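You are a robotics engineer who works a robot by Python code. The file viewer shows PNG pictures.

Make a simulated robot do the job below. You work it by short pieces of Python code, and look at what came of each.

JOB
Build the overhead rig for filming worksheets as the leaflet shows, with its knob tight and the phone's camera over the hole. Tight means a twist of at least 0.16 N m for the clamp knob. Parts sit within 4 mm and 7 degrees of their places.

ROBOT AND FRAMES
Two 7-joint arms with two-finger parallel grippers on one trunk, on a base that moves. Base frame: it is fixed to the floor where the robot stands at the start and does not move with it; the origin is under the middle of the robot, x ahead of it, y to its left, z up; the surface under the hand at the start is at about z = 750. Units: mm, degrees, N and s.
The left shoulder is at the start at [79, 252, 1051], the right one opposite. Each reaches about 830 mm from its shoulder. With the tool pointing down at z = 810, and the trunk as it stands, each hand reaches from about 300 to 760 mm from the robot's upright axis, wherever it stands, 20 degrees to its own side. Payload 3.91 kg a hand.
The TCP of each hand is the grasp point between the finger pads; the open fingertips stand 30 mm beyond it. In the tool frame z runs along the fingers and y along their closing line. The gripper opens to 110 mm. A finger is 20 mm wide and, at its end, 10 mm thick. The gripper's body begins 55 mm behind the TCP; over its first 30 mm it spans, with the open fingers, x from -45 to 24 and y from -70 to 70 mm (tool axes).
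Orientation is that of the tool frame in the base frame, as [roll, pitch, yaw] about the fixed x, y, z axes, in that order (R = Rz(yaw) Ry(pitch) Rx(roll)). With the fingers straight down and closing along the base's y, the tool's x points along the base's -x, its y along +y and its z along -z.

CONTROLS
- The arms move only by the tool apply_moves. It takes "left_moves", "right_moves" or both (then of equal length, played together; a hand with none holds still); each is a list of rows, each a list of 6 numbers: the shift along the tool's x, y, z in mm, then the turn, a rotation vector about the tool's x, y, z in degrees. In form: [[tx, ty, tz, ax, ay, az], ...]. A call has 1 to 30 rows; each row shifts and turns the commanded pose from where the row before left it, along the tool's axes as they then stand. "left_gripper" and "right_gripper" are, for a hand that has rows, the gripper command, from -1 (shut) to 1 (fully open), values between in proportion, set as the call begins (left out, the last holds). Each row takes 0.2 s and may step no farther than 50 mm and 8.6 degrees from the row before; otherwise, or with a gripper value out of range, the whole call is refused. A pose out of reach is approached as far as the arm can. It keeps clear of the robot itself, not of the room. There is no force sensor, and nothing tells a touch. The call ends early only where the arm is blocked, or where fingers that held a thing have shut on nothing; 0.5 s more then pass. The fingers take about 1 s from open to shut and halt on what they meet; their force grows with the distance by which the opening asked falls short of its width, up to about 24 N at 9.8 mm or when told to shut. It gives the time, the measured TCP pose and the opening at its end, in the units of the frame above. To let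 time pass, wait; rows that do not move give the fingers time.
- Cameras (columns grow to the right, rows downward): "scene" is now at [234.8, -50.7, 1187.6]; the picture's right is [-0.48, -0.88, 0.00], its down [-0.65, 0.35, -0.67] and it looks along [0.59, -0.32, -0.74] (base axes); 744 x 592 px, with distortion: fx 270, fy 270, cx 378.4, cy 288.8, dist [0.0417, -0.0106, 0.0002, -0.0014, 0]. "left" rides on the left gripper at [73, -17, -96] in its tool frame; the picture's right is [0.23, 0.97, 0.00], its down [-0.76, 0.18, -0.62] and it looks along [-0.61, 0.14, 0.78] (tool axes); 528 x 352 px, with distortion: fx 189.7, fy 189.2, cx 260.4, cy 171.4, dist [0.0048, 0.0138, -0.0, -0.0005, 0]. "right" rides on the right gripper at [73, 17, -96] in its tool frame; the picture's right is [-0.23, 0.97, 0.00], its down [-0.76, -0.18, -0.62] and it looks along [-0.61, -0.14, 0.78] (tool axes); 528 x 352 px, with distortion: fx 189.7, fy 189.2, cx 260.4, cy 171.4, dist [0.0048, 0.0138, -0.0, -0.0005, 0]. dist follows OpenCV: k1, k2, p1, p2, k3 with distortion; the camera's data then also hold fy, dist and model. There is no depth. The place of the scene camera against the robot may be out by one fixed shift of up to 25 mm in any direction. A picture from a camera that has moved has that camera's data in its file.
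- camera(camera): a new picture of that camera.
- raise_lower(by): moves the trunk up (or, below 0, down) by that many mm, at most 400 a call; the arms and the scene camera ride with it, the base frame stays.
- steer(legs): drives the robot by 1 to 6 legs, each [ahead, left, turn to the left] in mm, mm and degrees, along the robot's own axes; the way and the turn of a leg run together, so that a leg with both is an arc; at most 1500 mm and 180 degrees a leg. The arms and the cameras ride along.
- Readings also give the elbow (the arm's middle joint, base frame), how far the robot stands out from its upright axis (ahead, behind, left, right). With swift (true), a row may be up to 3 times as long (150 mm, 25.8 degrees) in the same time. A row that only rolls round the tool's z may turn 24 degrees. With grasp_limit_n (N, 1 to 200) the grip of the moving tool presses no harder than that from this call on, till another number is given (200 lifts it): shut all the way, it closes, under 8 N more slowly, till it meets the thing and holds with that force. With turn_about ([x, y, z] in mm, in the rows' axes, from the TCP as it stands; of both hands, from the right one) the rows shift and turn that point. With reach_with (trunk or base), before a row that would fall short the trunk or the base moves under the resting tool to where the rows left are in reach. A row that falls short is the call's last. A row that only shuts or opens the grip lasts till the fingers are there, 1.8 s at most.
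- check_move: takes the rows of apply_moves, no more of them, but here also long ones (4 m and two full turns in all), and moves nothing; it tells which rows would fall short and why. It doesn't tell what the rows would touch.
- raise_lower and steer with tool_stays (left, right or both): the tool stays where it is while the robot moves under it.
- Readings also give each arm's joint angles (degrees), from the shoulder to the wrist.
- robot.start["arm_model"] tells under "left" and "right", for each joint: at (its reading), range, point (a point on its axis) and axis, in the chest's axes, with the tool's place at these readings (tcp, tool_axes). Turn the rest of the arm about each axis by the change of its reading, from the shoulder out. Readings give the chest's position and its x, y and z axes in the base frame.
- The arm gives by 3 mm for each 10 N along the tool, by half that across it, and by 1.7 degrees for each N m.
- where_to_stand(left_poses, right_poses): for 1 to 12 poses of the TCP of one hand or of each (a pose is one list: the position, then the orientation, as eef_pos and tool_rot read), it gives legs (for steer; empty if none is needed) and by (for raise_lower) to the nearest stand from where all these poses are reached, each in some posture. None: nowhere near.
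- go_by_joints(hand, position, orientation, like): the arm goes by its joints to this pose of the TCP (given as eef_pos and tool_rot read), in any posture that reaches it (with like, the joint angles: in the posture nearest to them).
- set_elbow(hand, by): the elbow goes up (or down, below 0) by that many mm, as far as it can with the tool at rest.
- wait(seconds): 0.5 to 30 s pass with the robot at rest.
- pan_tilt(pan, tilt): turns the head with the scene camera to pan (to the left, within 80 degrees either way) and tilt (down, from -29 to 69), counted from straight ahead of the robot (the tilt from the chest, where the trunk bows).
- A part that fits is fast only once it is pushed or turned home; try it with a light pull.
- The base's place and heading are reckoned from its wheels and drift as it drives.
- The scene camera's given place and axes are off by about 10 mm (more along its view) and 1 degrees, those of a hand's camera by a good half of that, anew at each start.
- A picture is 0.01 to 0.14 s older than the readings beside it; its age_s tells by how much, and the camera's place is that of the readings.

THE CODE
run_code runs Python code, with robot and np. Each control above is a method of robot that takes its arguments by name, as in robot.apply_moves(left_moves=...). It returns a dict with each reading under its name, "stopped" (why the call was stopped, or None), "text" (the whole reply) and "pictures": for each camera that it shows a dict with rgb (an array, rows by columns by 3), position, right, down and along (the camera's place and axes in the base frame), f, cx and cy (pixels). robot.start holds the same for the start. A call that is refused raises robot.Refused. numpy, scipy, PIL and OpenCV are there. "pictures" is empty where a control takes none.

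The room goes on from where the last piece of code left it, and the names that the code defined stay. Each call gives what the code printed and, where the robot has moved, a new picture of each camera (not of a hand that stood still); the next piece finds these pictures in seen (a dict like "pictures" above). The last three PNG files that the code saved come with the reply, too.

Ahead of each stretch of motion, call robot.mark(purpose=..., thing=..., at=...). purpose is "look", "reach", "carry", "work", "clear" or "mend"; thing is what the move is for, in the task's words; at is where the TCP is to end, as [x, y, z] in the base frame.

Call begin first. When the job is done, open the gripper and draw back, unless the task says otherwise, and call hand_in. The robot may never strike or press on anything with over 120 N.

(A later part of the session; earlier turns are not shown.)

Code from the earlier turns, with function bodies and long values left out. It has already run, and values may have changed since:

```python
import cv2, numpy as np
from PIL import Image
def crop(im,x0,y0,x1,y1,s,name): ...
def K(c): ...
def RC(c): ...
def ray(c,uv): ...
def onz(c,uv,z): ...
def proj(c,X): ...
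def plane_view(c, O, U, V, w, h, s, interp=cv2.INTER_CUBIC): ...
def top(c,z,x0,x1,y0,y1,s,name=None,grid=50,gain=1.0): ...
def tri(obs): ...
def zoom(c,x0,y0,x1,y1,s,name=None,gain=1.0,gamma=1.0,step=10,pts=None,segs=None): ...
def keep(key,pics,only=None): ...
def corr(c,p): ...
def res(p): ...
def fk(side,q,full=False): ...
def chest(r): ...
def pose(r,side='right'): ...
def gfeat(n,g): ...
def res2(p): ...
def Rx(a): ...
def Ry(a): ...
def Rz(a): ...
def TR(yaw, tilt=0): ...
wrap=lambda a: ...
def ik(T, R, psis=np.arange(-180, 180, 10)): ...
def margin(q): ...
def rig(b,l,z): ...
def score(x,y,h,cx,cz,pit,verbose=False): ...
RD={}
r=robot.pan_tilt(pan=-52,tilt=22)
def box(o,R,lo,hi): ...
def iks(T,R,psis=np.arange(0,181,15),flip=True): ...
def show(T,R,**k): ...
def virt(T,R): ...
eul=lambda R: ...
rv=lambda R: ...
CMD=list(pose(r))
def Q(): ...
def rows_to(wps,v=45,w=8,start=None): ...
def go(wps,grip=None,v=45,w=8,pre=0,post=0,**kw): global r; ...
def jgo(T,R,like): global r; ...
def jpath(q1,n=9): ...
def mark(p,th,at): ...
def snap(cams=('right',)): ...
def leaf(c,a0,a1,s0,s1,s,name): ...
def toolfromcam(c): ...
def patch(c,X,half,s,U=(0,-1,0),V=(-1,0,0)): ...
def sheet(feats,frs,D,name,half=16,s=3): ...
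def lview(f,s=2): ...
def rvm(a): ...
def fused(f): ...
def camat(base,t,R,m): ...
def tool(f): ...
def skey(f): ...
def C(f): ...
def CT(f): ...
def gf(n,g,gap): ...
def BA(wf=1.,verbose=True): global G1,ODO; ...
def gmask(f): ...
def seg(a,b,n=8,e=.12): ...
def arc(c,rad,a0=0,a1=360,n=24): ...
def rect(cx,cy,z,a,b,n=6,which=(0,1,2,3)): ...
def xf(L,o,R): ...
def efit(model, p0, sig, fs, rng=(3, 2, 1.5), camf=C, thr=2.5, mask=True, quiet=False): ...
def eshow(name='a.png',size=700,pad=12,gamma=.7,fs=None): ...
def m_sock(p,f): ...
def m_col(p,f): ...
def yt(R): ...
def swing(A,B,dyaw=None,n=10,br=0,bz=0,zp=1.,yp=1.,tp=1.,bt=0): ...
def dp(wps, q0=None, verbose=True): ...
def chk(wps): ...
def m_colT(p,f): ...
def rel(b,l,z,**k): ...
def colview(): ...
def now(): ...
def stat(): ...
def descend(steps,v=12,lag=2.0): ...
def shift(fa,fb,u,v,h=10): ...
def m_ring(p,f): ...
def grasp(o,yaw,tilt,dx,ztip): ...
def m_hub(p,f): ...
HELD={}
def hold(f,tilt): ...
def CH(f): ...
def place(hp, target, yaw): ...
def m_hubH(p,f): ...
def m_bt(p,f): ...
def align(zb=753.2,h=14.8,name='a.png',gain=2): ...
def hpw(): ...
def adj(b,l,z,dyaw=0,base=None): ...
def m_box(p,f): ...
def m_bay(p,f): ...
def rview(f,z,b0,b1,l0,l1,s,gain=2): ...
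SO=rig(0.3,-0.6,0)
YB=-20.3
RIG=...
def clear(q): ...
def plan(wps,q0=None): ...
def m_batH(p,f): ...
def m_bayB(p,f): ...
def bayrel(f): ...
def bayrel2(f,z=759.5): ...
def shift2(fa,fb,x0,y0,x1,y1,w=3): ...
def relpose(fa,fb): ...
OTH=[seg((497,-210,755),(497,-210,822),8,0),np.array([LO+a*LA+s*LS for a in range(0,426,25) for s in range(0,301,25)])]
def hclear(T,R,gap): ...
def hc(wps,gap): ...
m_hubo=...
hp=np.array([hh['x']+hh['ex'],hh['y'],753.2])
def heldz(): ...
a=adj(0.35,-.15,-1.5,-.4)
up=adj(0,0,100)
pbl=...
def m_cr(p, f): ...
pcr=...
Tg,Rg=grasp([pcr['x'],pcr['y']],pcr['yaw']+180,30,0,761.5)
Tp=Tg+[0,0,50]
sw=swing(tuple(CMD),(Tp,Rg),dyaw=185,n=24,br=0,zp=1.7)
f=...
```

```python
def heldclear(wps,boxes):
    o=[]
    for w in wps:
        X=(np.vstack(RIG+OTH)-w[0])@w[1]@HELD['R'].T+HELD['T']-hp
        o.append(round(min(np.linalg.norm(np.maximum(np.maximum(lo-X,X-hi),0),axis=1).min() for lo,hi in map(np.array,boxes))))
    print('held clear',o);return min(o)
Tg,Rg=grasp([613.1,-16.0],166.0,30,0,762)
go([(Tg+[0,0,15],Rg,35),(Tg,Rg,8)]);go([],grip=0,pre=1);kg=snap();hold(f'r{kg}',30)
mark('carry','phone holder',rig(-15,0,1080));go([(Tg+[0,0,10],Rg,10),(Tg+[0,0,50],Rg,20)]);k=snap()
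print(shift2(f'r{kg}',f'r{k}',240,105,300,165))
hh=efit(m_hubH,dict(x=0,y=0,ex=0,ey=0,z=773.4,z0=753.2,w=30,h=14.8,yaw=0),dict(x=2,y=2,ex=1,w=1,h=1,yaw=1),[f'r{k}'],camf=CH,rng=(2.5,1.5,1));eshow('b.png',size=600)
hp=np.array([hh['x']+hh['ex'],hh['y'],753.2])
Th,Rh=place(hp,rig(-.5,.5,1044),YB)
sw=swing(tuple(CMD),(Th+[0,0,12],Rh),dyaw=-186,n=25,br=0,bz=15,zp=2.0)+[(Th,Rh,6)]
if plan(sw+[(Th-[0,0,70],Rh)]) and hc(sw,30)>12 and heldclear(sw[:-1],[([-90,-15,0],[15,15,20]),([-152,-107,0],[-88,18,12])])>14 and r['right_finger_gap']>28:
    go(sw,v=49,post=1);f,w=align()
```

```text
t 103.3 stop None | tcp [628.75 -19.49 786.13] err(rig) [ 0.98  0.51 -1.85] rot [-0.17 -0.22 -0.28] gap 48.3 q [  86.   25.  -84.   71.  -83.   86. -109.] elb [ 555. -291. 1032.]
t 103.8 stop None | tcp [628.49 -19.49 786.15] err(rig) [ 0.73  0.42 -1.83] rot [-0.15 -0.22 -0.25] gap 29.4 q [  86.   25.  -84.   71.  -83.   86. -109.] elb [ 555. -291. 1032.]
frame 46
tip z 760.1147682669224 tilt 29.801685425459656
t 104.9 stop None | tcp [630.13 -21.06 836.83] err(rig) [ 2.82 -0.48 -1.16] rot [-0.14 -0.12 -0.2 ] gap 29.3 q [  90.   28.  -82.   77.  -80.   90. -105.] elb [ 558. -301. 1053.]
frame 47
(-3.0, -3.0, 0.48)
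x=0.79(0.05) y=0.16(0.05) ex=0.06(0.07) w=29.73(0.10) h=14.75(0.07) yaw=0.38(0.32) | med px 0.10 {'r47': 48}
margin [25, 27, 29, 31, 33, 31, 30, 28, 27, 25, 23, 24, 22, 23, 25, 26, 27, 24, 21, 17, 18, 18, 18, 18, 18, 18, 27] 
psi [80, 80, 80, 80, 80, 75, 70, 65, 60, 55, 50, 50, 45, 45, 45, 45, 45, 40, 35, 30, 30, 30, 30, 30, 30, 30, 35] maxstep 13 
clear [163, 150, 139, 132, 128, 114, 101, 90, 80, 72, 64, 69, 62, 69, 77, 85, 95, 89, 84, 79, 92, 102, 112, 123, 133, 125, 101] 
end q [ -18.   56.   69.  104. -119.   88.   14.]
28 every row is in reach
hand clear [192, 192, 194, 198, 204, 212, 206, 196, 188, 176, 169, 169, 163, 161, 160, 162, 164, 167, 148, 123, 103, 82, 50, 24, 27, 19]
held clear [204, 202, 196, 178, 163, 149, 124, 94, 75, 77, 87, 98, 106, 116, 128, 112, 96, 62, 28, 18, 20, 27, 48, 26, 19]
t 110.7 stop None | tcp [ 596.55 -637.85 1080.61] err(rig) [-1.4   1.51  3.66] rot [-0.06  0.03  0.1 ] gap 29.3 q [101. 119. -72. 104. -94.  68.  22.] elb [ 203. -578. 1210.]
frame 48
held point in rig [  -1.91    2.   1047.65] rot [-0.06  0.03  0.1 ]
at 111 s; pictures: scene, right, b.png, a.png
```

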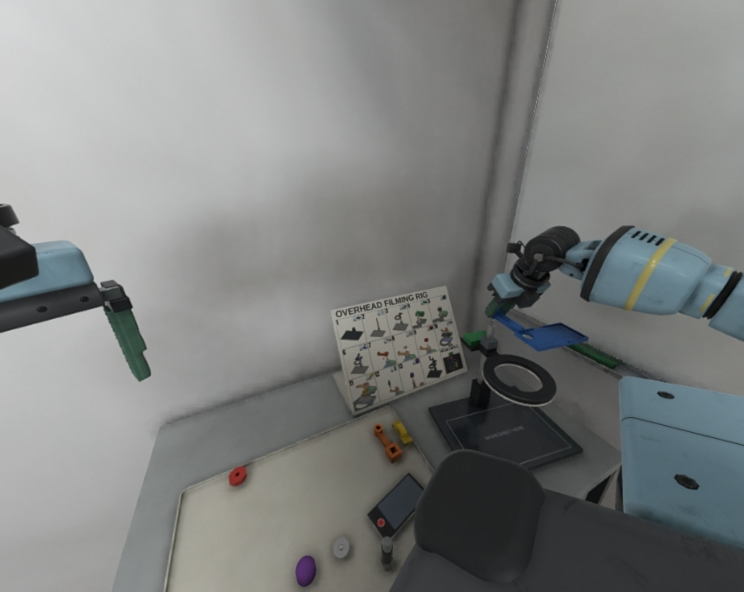

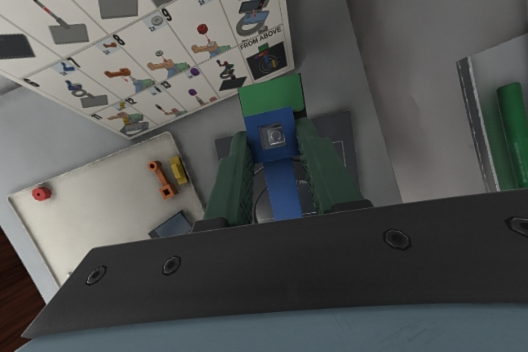

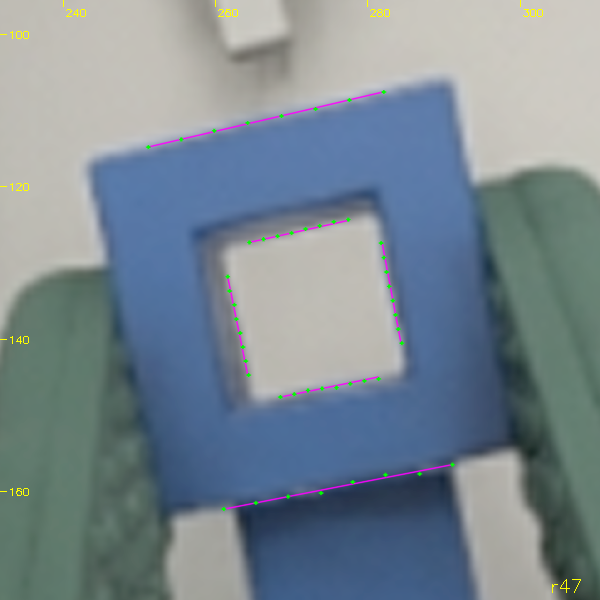

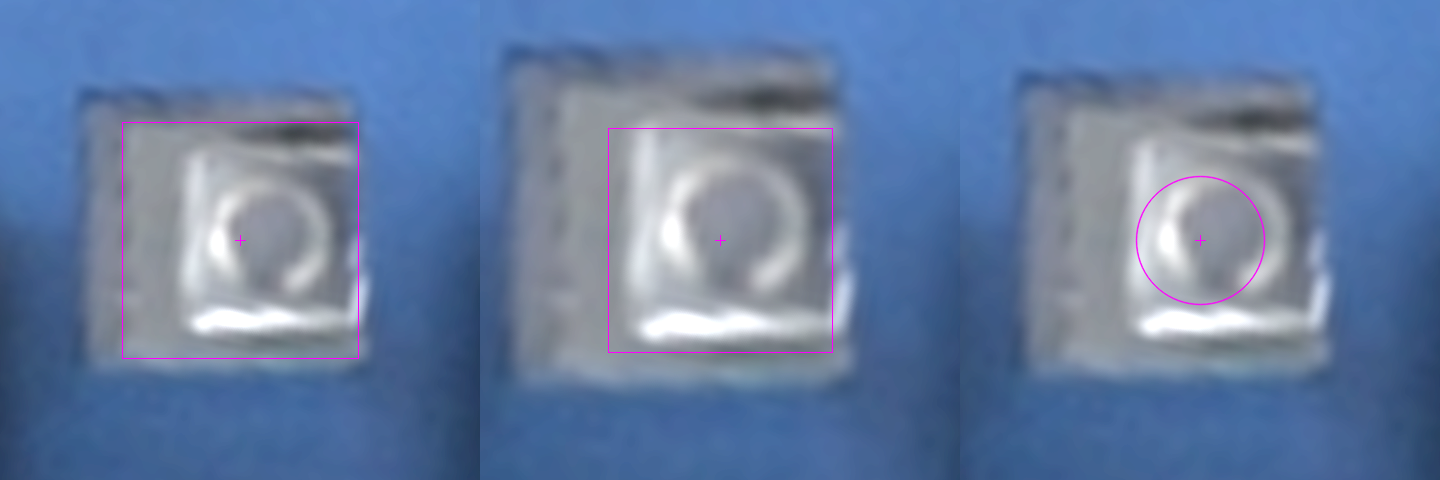

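```python
mark('work','phone holder',Th-[0,0,65])
a=adj(.5,-1.4,-6,-.4);go([a,adj(0,0,-18.5,base=a)],v=6.5,post=1);f,w=align()
```

```text
t 112.2 stop None | tcp [ 597.37 -641.13 1053.84] err(rig) [0.01 0.01 1.39] rot [-0.02 -0.05  0.1 ] gap 29.3 q [100. 119. -76. 104. -95.  63.  23.] elb [ 202. -576. 1213.]
frame 49
held point in rig [   0.05   -0.87 1020.91] rot [-0.02 -0.05  0.1 ]
at 112 s; pictures: scene, right, a.png
```

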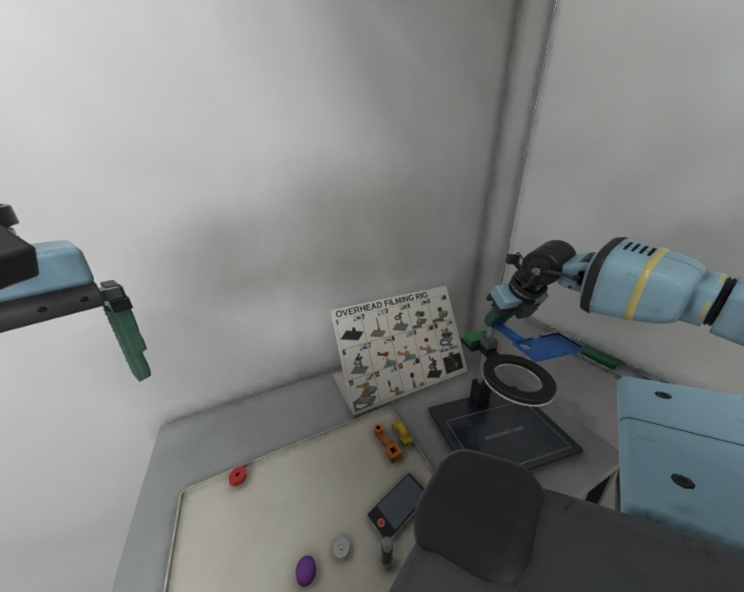

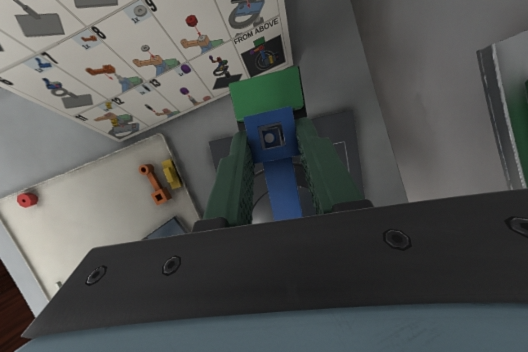

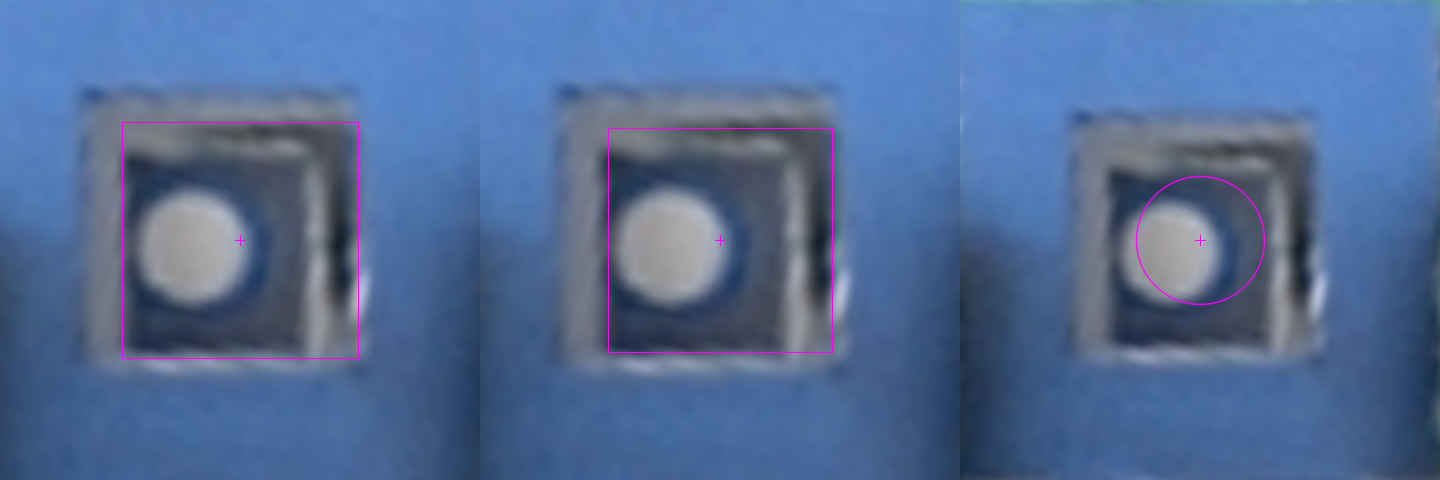

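```python
go([adj(-.8,1.85,-.3,-.2)],post=1);f,w=align()
```

```text
t 112.7 stop None | tcp [ 597.09 -639.25 1052.62] err(rig) [-0.1  -0.23  0.47] rot [ 0.   -0.11  0.2 ] gap 29.3 q [100. 120. -76. 104. -95.  63.  24.] elb [ 202. -576. 1213.]
frame 50
held point in rig [  -0.84    0.78 1019.7 ] rot [ 0.   -0.11  0.2 ]
at 113 s; pictures: scene, a.png
```

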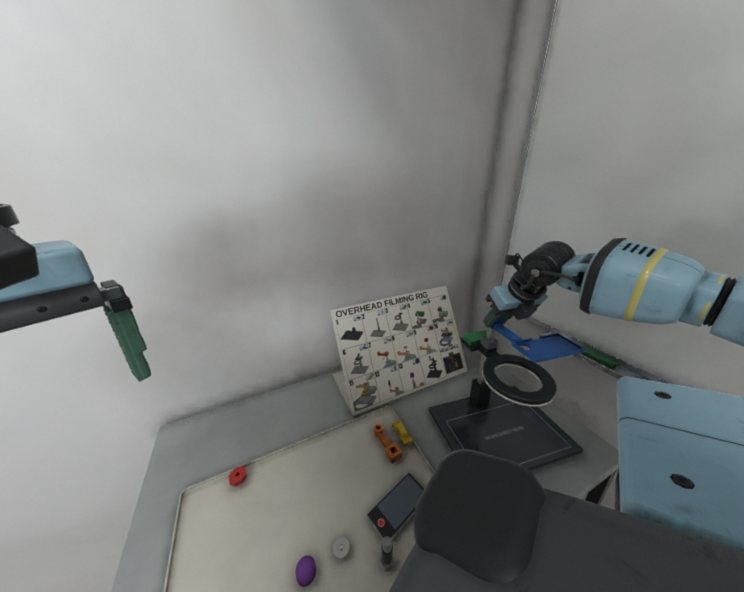

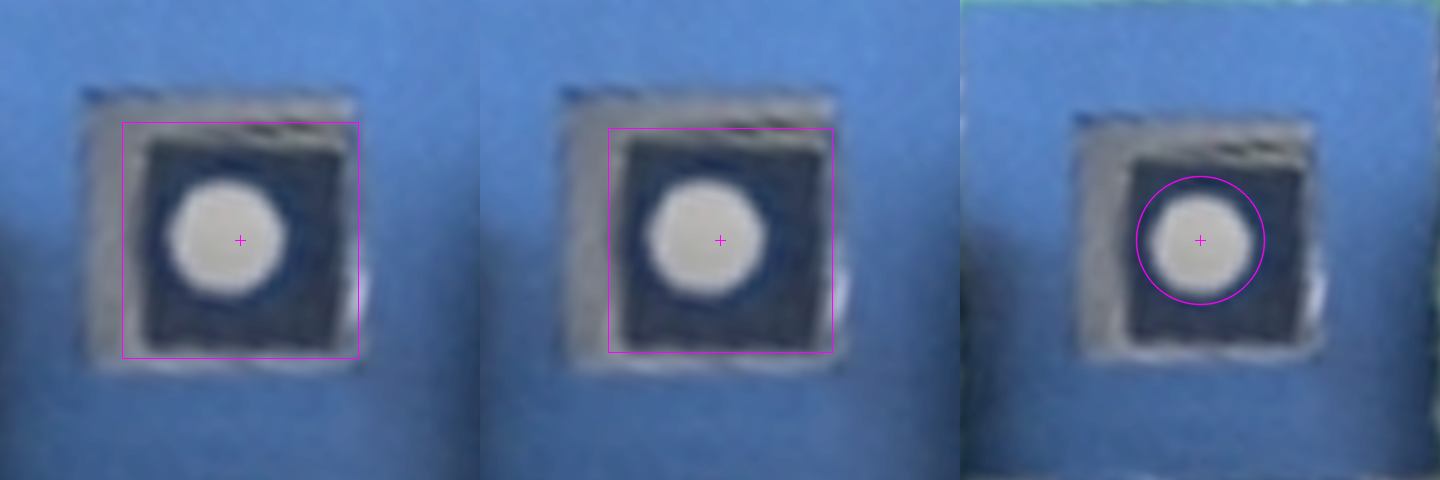

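```python
a=adj(-.25,0,0,-1.3);go([a,adj(0,0,-9,base=a)],v=3);f,w=align();sh=shift2('r50',f,246,100,292,120);print(sh)
if now()[0][2]-CMD[0][2]<1.8:
    go([adj(0,0,-27,1.3)],v=9);descend([6,2.5],v=6,lag=3.5);heldz();k=snap(('right','scene'))
```

```text
t 113.8 stop None | tcp [ 597.18 -639.19 1043.89] err(rig) [ 0.21 -0.5   0.74] rot [ 0.01 -0.15  0.02] gap 29.3 q [101. 119. -78. 105. -97.  62.  26.] elb [ 200. -578. 1206.]
frame 51
held point in rig [  -0.75    0.46 1010.99] rot [ 0.01 -0.15  0.02]
(-0.15, 0.15, 0.97)
t 115.1 stop None | tcp [ 596.46 -640.72 1017.59] err(rig) [ 0.06 -1.82  1.45] rot [-0.01  0.1  -0.11] gap 29.3 q [100. 119. -83. 105. -97.  58.  25.] elb [ 204. -578. 1207.]
t 115.5 stop None | tcp [ 596.14 -640.21 1012.35] err(rig) [-0.41 -1.46  2.2 ] rot [-0.05 -0.06 -0.18] gap 29.3 q [100. 119. -83. 105. -98.  57.  26.] elb [ 204. -580. 1207.]
t 115.9 stop None | tcp [ 597.12 -640.1  1012.33] err(rig) [ 0.47 -1.02  4.68] rot [ 0.   -0.32 -0.21] gap 29.3 q [100. 119. -84. 105. -98.  56.  26.] elb [ 204. -580. 1207.]
contact
held [ -0.4   -0.12 979.47]
frame 52
at 116 s; pictures: scene, right, a.png
```

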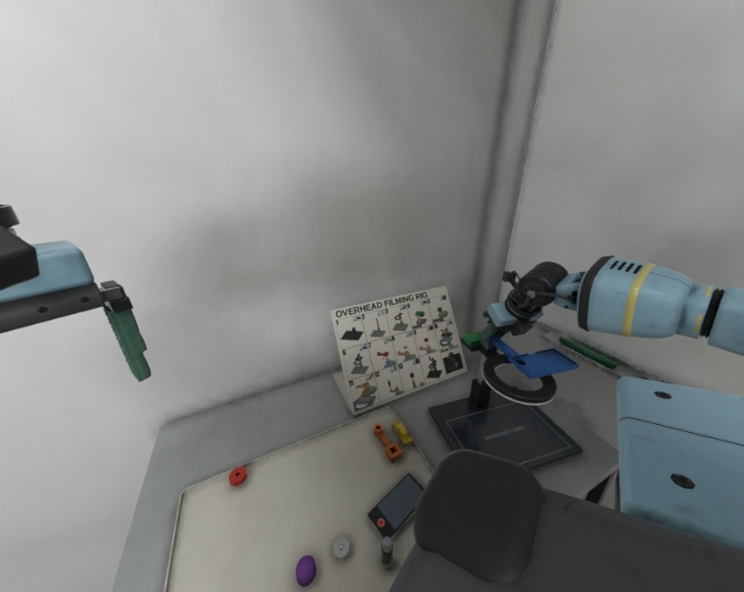

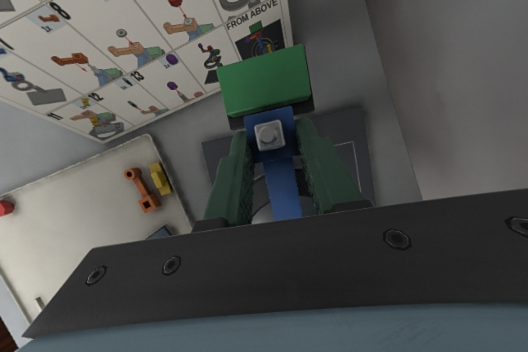

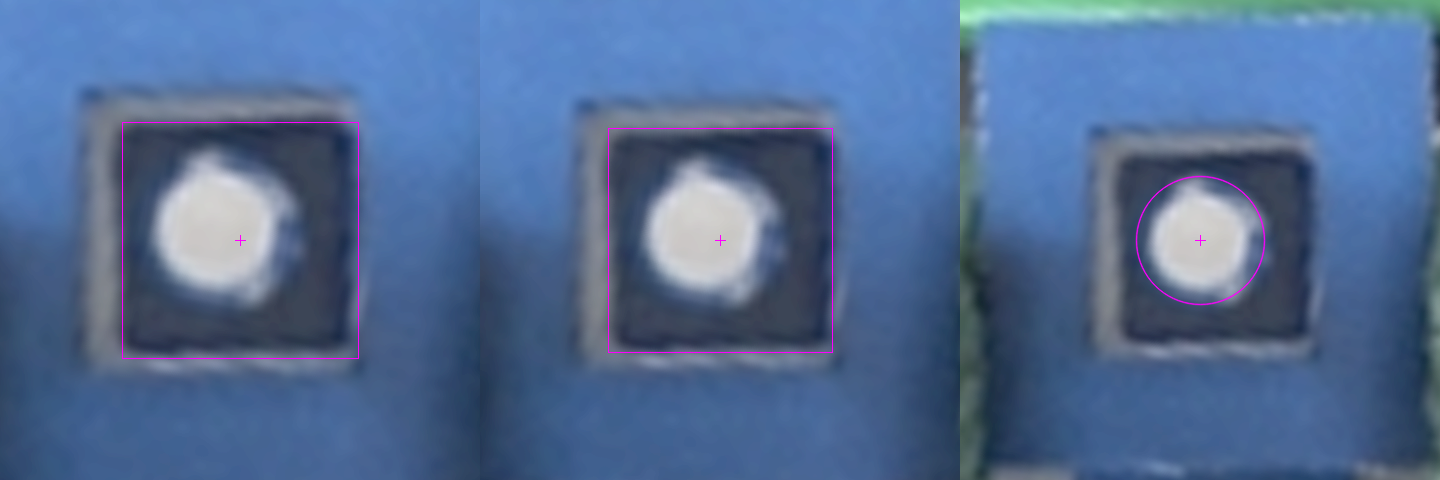

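```python
up=adj(0,0,82);mark('clear','phone holder',up[0])
rel(0,0,4,v=5);go([],grip=48,pre=1);go([adj(0,0,20)+(20,),up],v=40);k=snap(('right','scene'))
RIG.append(np.array([rig(b,l,990) for b in(-89,-120,-152) for l in(17,-20,-60,-106)]))
def m_or(p,f): return xf(rect(0,0,p['z'],p['w'],p['w'],8)+rect(0,0,p['z'],p['h'],p['h'],6)+[arc((p['d'],0,p['z2']),p['rh'],n=14),arc((p['d'],0,p['z2']),p['ro'],n=16)],[p['x'],p['y'],0],Rz(p['yaw']))
po=efit(m_or,dict(x=643.3,y=-347.8,z=773.3,yaw=-6.3,w=30,h=14.8,d=70.5,z2=773.3,rh=5,ro=10.5),dict(x=1,y=1,z=1,yaw=2,d=1,z2=1,rh=1,ro=1),['r5','r12','r2','r52','r32'],rng=(1.5,1.2,1),thr=1.5);eshow(size=500)
Tg,Rg=grasp([po['x'],po['y']],po['yaw'],28,0,762);Tp=Tg+[0,0,50]
sw=swing(tuple(CMD),(Tp,Rg),n=12,br=25,zp=2.5);plan(sw+[(Tg,Rg)]);hc(sw,48)
print([(int(ps),round(margin(q)),round(clear(q))) for q,ps,e in iks(Tg,Rg)]);print([(int(ps),round(margin(q)),round(clear(q))) for q,ps,e in iks(Tp,Rg)])
for w in sw[::2]: print([(int(ps),round(clear(q))) for q,ps,e in iks(*w,psis=[45,60,75,90])])
qg=dp(sw+[(Tg,Rg)],None,False)[-1][0];Th,Rh=grasp(SO,YB+90,28,0,1055);plan(swing((Tp,Rg),(Th,Rh),n=12,zp=2.5)+[(Th-[0,0,50],Rh)],qg);
```

```text
t 116.4 stop None | tcp [ 596.91 -639.49 1012.63] err(rig) [ 0.07 -0.51  0.98] rot [-0.08  0.14 -0.19] gap 29.3 q [100. 119. -83. 105. -98.  57.  26.] elb [ 204. -579. 1203.]
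t 117.0 stop None | tcp [ 596.89 -639.84 1012.66] err(rig) [ 0.17 -0.85  1.01] rot [-0.1   0.13 -0.2 ] gap 48.3 q [100. 119. -83. 105. -98.  57.  26.] elb [ 204. -579. 1203.]
t 118.0 stop None | tcp [ 597.36 -639.56 1090.14] err(rig) [ 0.51 -0.42  0.49] rot [-0.15  0.14 -0.17] gap 48.3 q [101. 119. -70. 103. -94.  70.  23.] elb [ 207. -580. 1209.]
frame 53
x=643.86(0.06) y=-347.78(0.05) z=772.99(0.06) yaw=-6.45(0.15) d=70.16(0.14) z2=773.57(0.16) rh=5.38(0.10) ro=11.36(0.12) | med px 0.14 {'r5': 58, 'r12': 63, 'r2': 85, 'r52': 86, 'r32': 82}
margin [31, 34, 36, 35, 32, 29, 26, 23, 20, 18, 17, 18, 13] 
psi [65, 65, 65, 65, 65, 65, 70, 75, 80, 85, 90, 95, 100] maxstep 21 
clear [177, 175, 175, 168, 155, 139, 134, 126, 115, 100, 82, 62, 45] 
end q [  87.   81. -106.  120. -151.   52.   88.]
13 every row is in reach
hand clear [21, 23, 42, 66, 88, 96, 110, 108, 101, 106, 120, 128]
[(15, 0, 126), (30, 6, 106), (45, 10, 74), (60, 13, 40), (75, 14, 25), (90, 14, 32), (105, 12, 55), (105, -4, 55), (120, 7, 90), (135, 0, 111)]
[(0, -5, 137), (15, 3, 121), (30, 9, 96), (45, 15, 60), (60, 18, 38), (75, 18, 40), (90, 18, 53), (105, 18, 86), (120, 15, 120), (135, 6, 135)]
[(45, 143), (45, 143), (60, 177), (60, 177), (75, 176), (90, 176)]
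[(45, 123), (45, 123), (60, 167), (60, 167), (75, 175), (90, 175)]
[(45, 97), (45, 97), (60, 140), (60, 140), (75, 175), (90, 177)]
[(45, 62), (60, 104), (60, 104), (75, 146), (90, 173)]
[(45, 39), (60, 62), (60, 62), (75, 100), (75, 101), (90, 138)]
[(45, 41), (60, 42), (75, 52), (90, 82)]
margin [18, 21, 25, 30, 35, 41, 42, 38, 33, 28, 22, 15, 23] 
psi [90, 85, 80, 75, 70, 65, 65, 65, 65, 65, 65, 65, 75] maxstep 25 
clear [80, 96, 109, 118, 124, 126, 138, 138, 139, 145, 154, 166, 127] 
end q [ 80. 100. -63.  57. -55.  92. -97.]
at 118 s; pictures: scene, right, a.png
```

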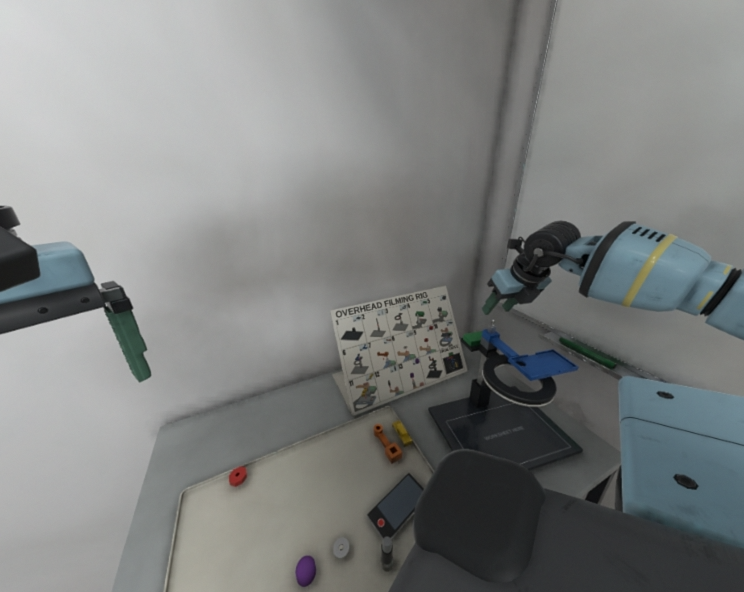

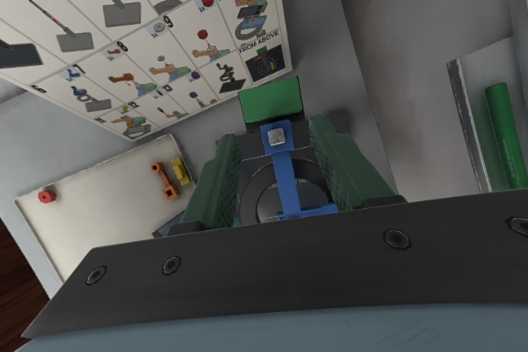

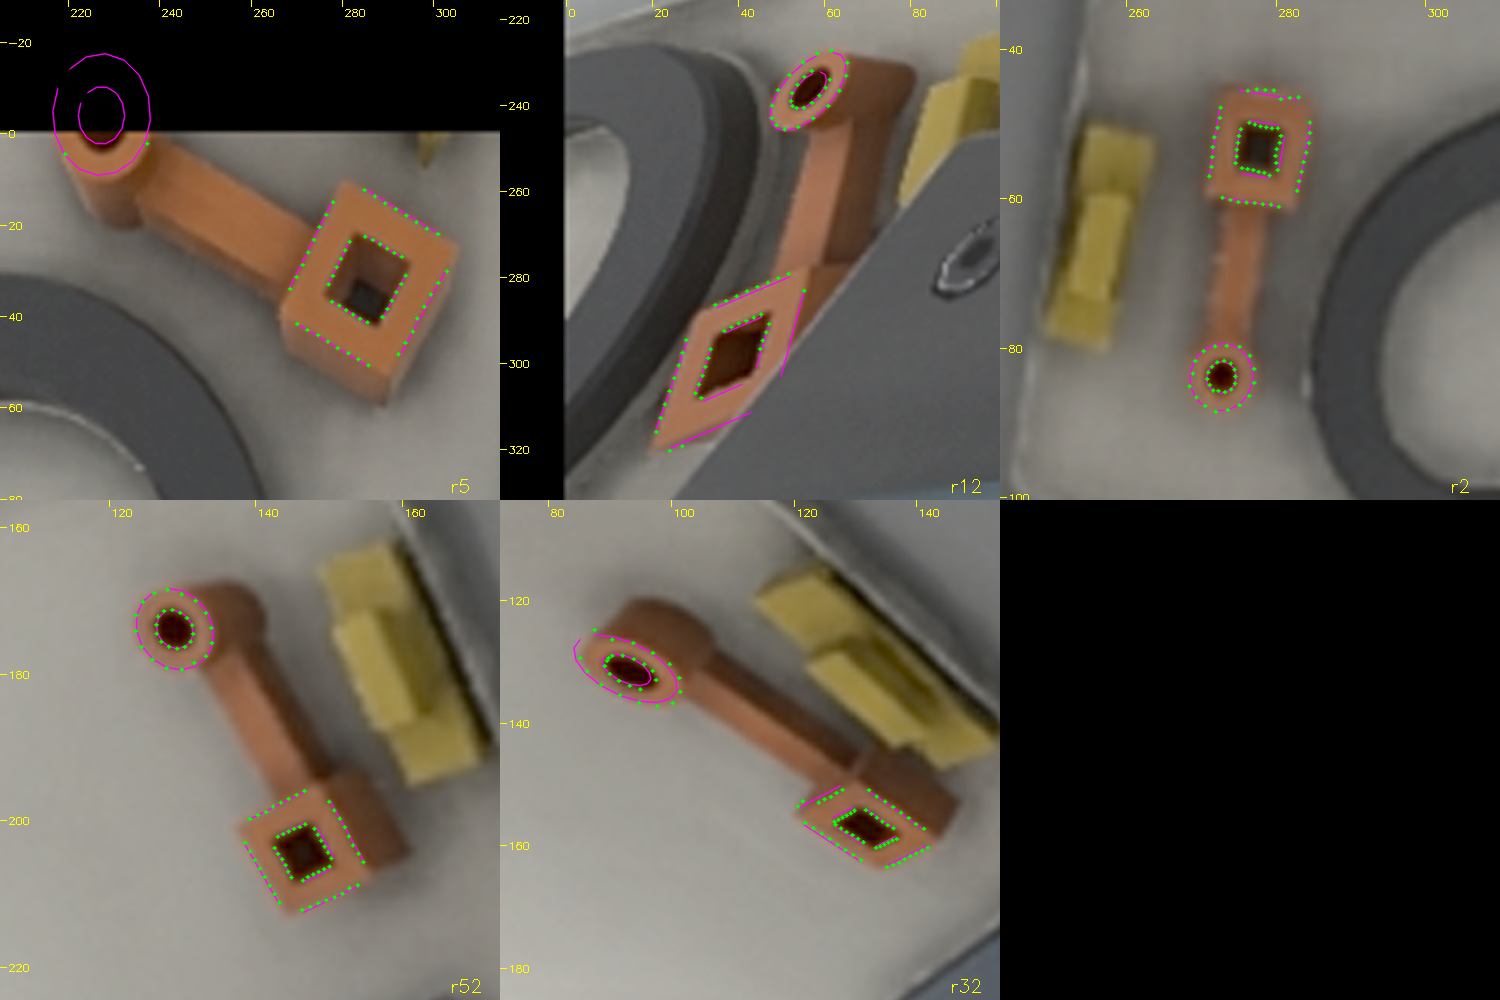

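```python
Image.fromarray(np.hstack([top(C(f),765,610,740,-430,-320,4.5,None,grid=10,gain=1.5) for f in['r2','r52','r36']])).save('a.png')
for tl in(10,15,20,28):
    T_,R_=grasp([po['x'],po['y']],po['yaw'],tl,0,762);print(tl,[(int(ps),round(margin(q)),round(clear(q))) for q,ps,e in iks(T_,R_)])
Z=Rz(14.8)
for k in sorted(RD)[2::3]:
    e=Z.T@(np.array(RD[k]['right_elbow'])-[138.1,-21.6,0]);print(k,e.round(),RD[k]['stands out'])
```

```text
10 [(15, 7, 110), (30, 15, 74), (45, 23, 35), (60, 32, 11), (75, 33, 18), (90, 33, 39), (105, 15, 77), (105, 4, 76), (120, 23, 108), (135, 20, 129), (150, 8, 140), (165, -3, 143)]
15 [(15, 5, 114), (30, 14, 83), (45, 22, 44), (60, 28, 17), (75, 30, 18), (90, 30, 36), (105, 14, 71), (105, 4, 71), (120, 24, 104), (135, 21, 124), (150, 9, 136)]
20 [(15, 3, 119), (30, 11, 93), (45, 18, 54), (60, 23, 25), (75, 27, 20), (90, 27, 33), (105, 13, 65), (105, 2, 65), (120, 23, 98), (135, 19, 119), (150, 4, 133)]
28 [(15, 0, 126), (30, 6, 106), (45, 10, 74), (60, 13, 40), (75, 14, 25), (90, 14, 32), (105, 12, 55), (105, -4, 55), (120, 7, 90), (135, 0, 111)]
2 [  98. -531. 1347.] [521.0, 280.0, 314.0, 607.0]
5 [ 245. -519. 1123.] [521.0, 280.0, 314.0, 588.0]
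8 [ 258. -481. 1049.] [521.0, 280.0, 314.0, 553.0]
11 [-139. -517. 1128.] [521.0, 280.0, 313.0, 744.0]
14 [-139. -507. 1073.] [521.0, 280.0, 313.0, 744.0]
17 [ 216. -515. 1048.] [576.0, 280.0, 314.0, 591.0]
20 [ 216. -511. 1048.] [576.0, 280.0, 314.0, 591.0]
23 [ -74. -546. 1260.] [521.0, 280.0, 314.0, 757.0]
26 [ -61. -553. 1247.] [521.0, 280.0, 314.0, 758.0]
29 [ 240. -451.  980.] [539.0, 280.0, 314.0, 534.0]
32 [ 126. -576. 1163.] [521.0, 280.0, 314.0, 845.0]
35 [ 124. -578. 1161.] [521.0, 280.0, 313.0, 847.0]
38 [  49. -585. 1162.] [521.0, 280.0, 314.0, 653.0]
41 [ -80. -555. 1217.] [521.0, 280.0, 314.0, 759.0]
44 [ -78. -555. 1218.] [521.0, 280.0, 314.0, 758.0]
47 [ 335. -377. 1053.] [623.0, 280.0, 314.0, 454.0]
50 [ -80. -552. 1213.] [521.0, 280.0, 314.0, 758.0]
53 [ -76. -558. 1209.] [521.0, 280.0, 314.0, 758.0]
at 118 s; pictures: a.png
```

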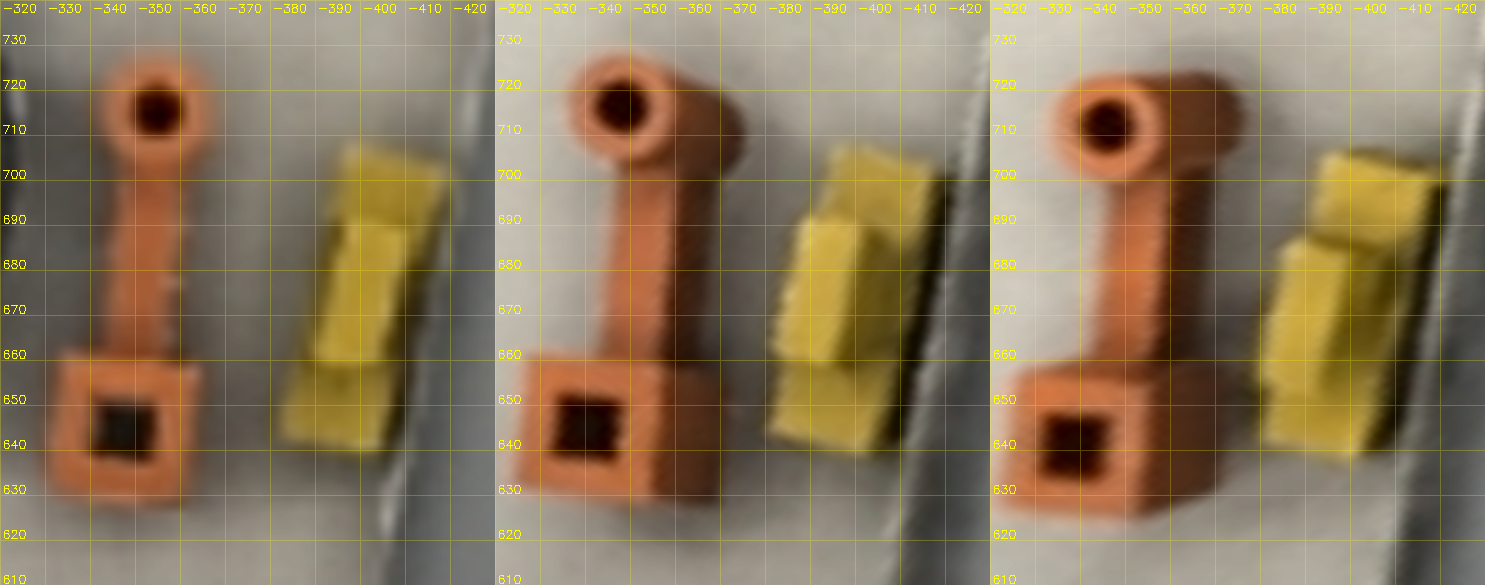

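```python
mark('reach','microphone arm',Tg);go(sw,grip=39,v=49);k=snap(('right','scene'));f=f'r{k}';print('arm clear',clear(Q()))
p2=efit(m_or,po,dict(x=1,y=1,yaw=2,d=1,rh=1,ro=1),[f],rng=(2,1.5,1),thr=1.5);eshow(size=800,pad=30)
print([(int(ps),e.round().tolist(),round(clear(q))) for q,ps,e in iks(Tp,Rg)])
```

```text
t 121.3 stop None | tcp [ 630.71 -345.19  837.14] err(rig) [ 0.44  1.23 -1.35] rot [-0.11 -0.34 -0.24] gap 39.0 q [  76.   86.  -86.  126. -144.   58.   81.] elb [ 379. -557. 1142.]
frame 54
arm clear 59.69428198234522
x=643.32(0.07) y=-347.69(0.08) yaw=-6.20(0.08) d=69.54(0.09) rh=6.13(0.06) ro=11.37(0.06) | med px 0.13 {'r54': 73}
[(0, [279.0, -316.0, 846.0], 137), (15, [270.0, -383.0, 866.0], 121), (30, [272.0, -444.0, 901.0], 95), (45, [284.0, -496.0, 948.0], 59), (60, [304.0, -534.0, 1004.0], 38), (75, [333.0, -556.0, 1065.0], 40), (90, [367.0, -560.0, 1127.0], 53), (105, [405.0, -547.0, 1185.0], 86), (120, [443.0, -517.0, 1236.0], 120), (135, [480.0, -472.0, 1276.0], 135)]
at 121 s; pictures: scene, right, a.png
```

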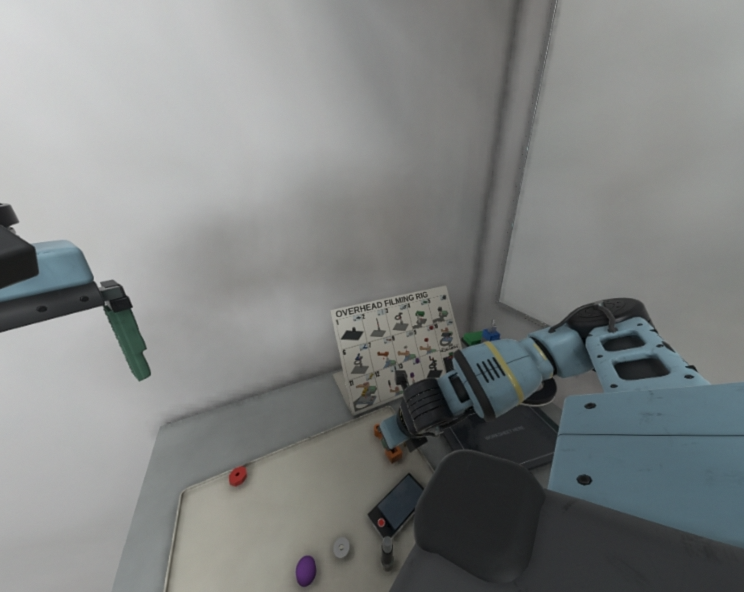

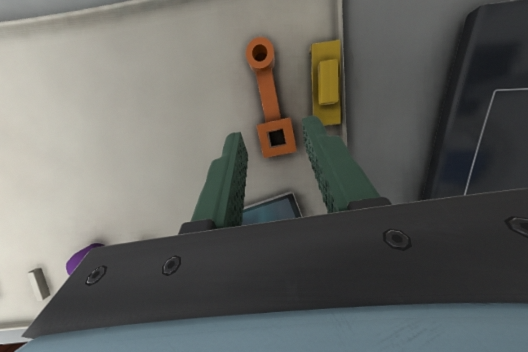

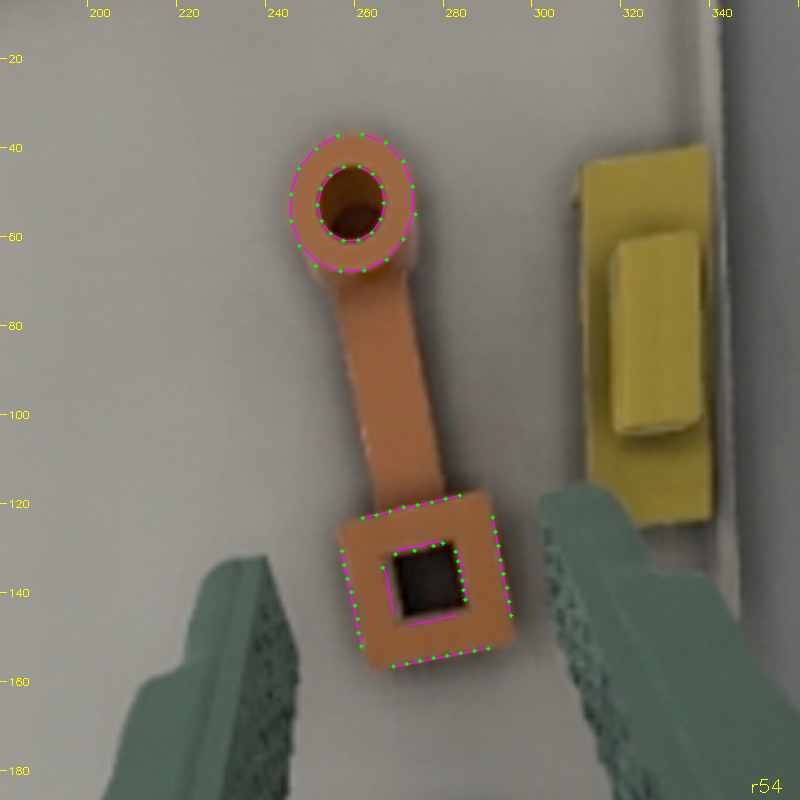

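```python
Tg,Rg=grasp([643.3,-347.9],-6.2,28,0,762.5)
go([(Tg+[0,0,18],Rg,32),(Tg,Rg,9)]);print(clear(Q()));snap();go([],grip=0,pre=1);kg=snap();hold(f'r{kg}',28)
mark('carry','microphone arm',rig(0,-15,1080));go([(Tg+[0,0,10],Rg,10),(Tg+[0,0,50],Rg,20)]);k=snap()
hh=efit(lambda p,f:m_hubH(p,f)[1:],dict(x=0,y=0,ex=0,ey=0,z=773.2,z0=753.2,w=29.8,h=14.8,yaw=0),dict(x=2,y=2,ex=.1,h=.2,yaw=1),[f'r{k}'],camf=CH,rng=(2.5,1.5,1));eshow('b.png',size=600)
ho=efit(lambda p,f:m_or(p,f)[-2:],{**po,'x':hh['x'],'y':hh['y'],'yaw':0,'rh':6.1,'z2':773.2},dict(yaw=2,d=1,rh=1,ro=1),[f'r{k}'],camf=CH)
hp=np.array([hh['x']+hh['ex'],hh['y'],753.2])
Th,Rh=place(hp,rig(-.7,0,1045),YB+90-.4)
sw=swing(tuple(CMD),(Th+[0,0,14],Rh),n=14,br=10,bz=20,zp=2.6)+[(Th,Rh,7)]
if plan(sw+[(Th-[0,0,52],Rh)]) and hc(sw,30)>12 and heldclear(sw[:-1],[([-15,-15,0],[82,15,20])])>14 and r['right_finger_gap']>28:
    go(sw,v=49,post=2);f,w=align()
```

```text
t 122.3 stop None | tcp [ 629.56 -346.81  789.28] err(rig) [ 0.4  -0.31  0.29] rot [-0.09 -0.29  0.07] gap 39.0 q [  77.   82.  -94.  121. -151.   53.   86.] elb [ 394. -549. 1126.]
41.02527908979164
frame 55
t 122.8 stop None | tcp [ 629.29 -346.82  789.1 ] err(rig) [ 0.15 -0.41  0.11] rot [-0.05 -0.26  0.11] gap 29.7 q [  77.   82.  -94.  121. -151.   53.   86.] elb [ 394. -549. 1126.]
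frame 56
tip z 762.6676283673885 tilt 28.2399770756437
t 123.9 stop None | tcp [ 627.44 -347.43  841.22] err(rig) [-1.37 -1.63  2.23] rot [-0.03 -0.26  0.05] gap 29.7 q [  80.   87.  -90.  127. -143.   57.   81.] elb [ 378. -560. 1147.]
frame 57
x=0.42(0.06) y=0.24(0.05) ex=-0.01(0.07) h=14.72(0.08) yaw=0.62(0.44) | med px 0.09 {'r57': 38}
yaw=0.69(0.04) d=69.68(0.05) rh=6.18(0.04) ro=11.43(0.05) | med px 0.09 {'r57': 22}
margin [18, 20, 23, 28, 33, 39, 42, 40, 37, 33, 29, 24, 19, 14, 17, 25] 
psi [90, 85, 80, 75, 70, 65, 65, 65, 65, 65, 65, 65, 65, 65, 70, 80] maxstep 17 
clear [81, 99, 113, 123, 131, 135, 150, 161, 164, 164, 165, 168, 172, 175, 168, 125] 
end q [ 72. 102. -59.  58. -50.  90. -98.]
17 every row is in reach
hand clear [125, 123, 131, 145, 152, 144, 137, 124, 112, 102, 95, 69, 41, 32, 21]
held clear [92, 100, 106, 113, 121, 129, 138, 149, 138, 116, 90, 61, 33, 22]
t 127.8 stop None | tcp [ 606.37 -659.36 1081.57] err(rig) [-0.43 -0.31  0.67] rot [-0.14  0.18 -0.21] gap 29.7 q [ 99.  98. -63.  56. -67. 104. -91.] elb [ 322. -576. 1190.]
frame 58
held point in rig [  -1.19   -0.4  1045.64] rot [-0.14  0.18 -0.21]
at 128 s; pictures: scene, right, b.png, a.png
```

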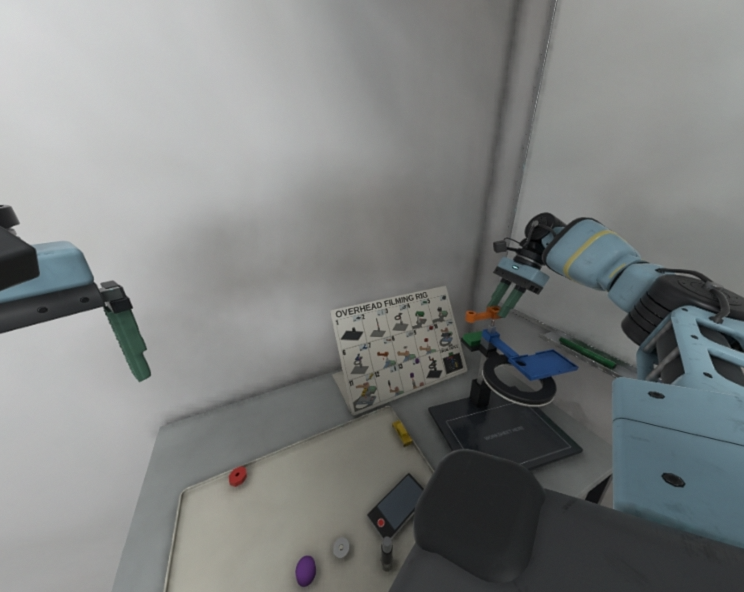

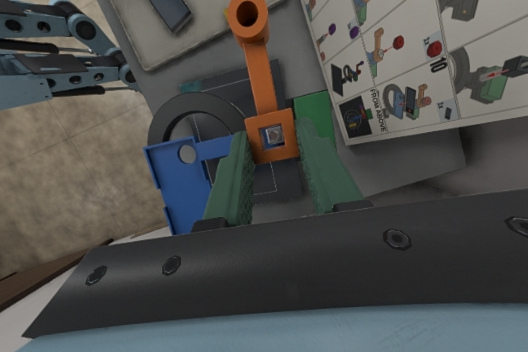

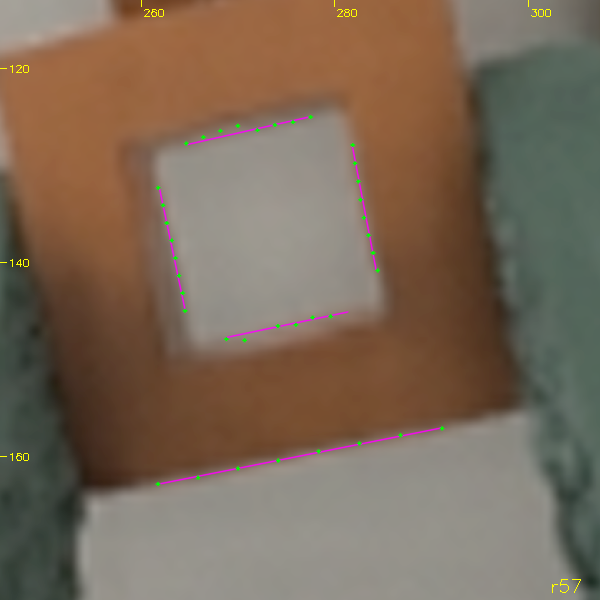

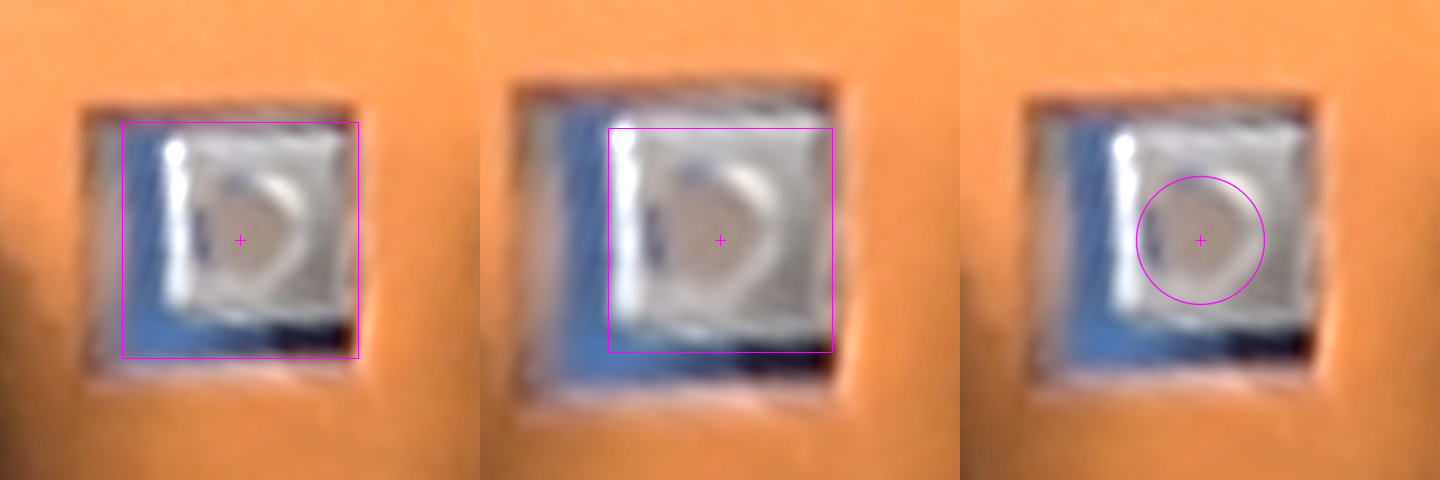

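```python
mark('work','microphone arm',Th-[0,0,46])
a=adj(-.2,.8,-5,-.3);go([a,adj(0,0,-18,base=a)],v=6,post=1);f,w=align(gain=1.6)
```

```text
t 129.1 stop None | tcp [ 607.24 -658.97 1058.97] err(rig) [ 0.54 -0.45  1.07] rot [-0.13  0.17  0.06] gap 29.7 q [102.  99. -70.  57. -65. 100. -92.] elb [ 320. -580. 1187.]
frame 59
held point in rig [  -0.48    0.27 1023.04] rot [-0.13  0.17  0.06]
at 129 s; pictures: scene, right, a.png
```

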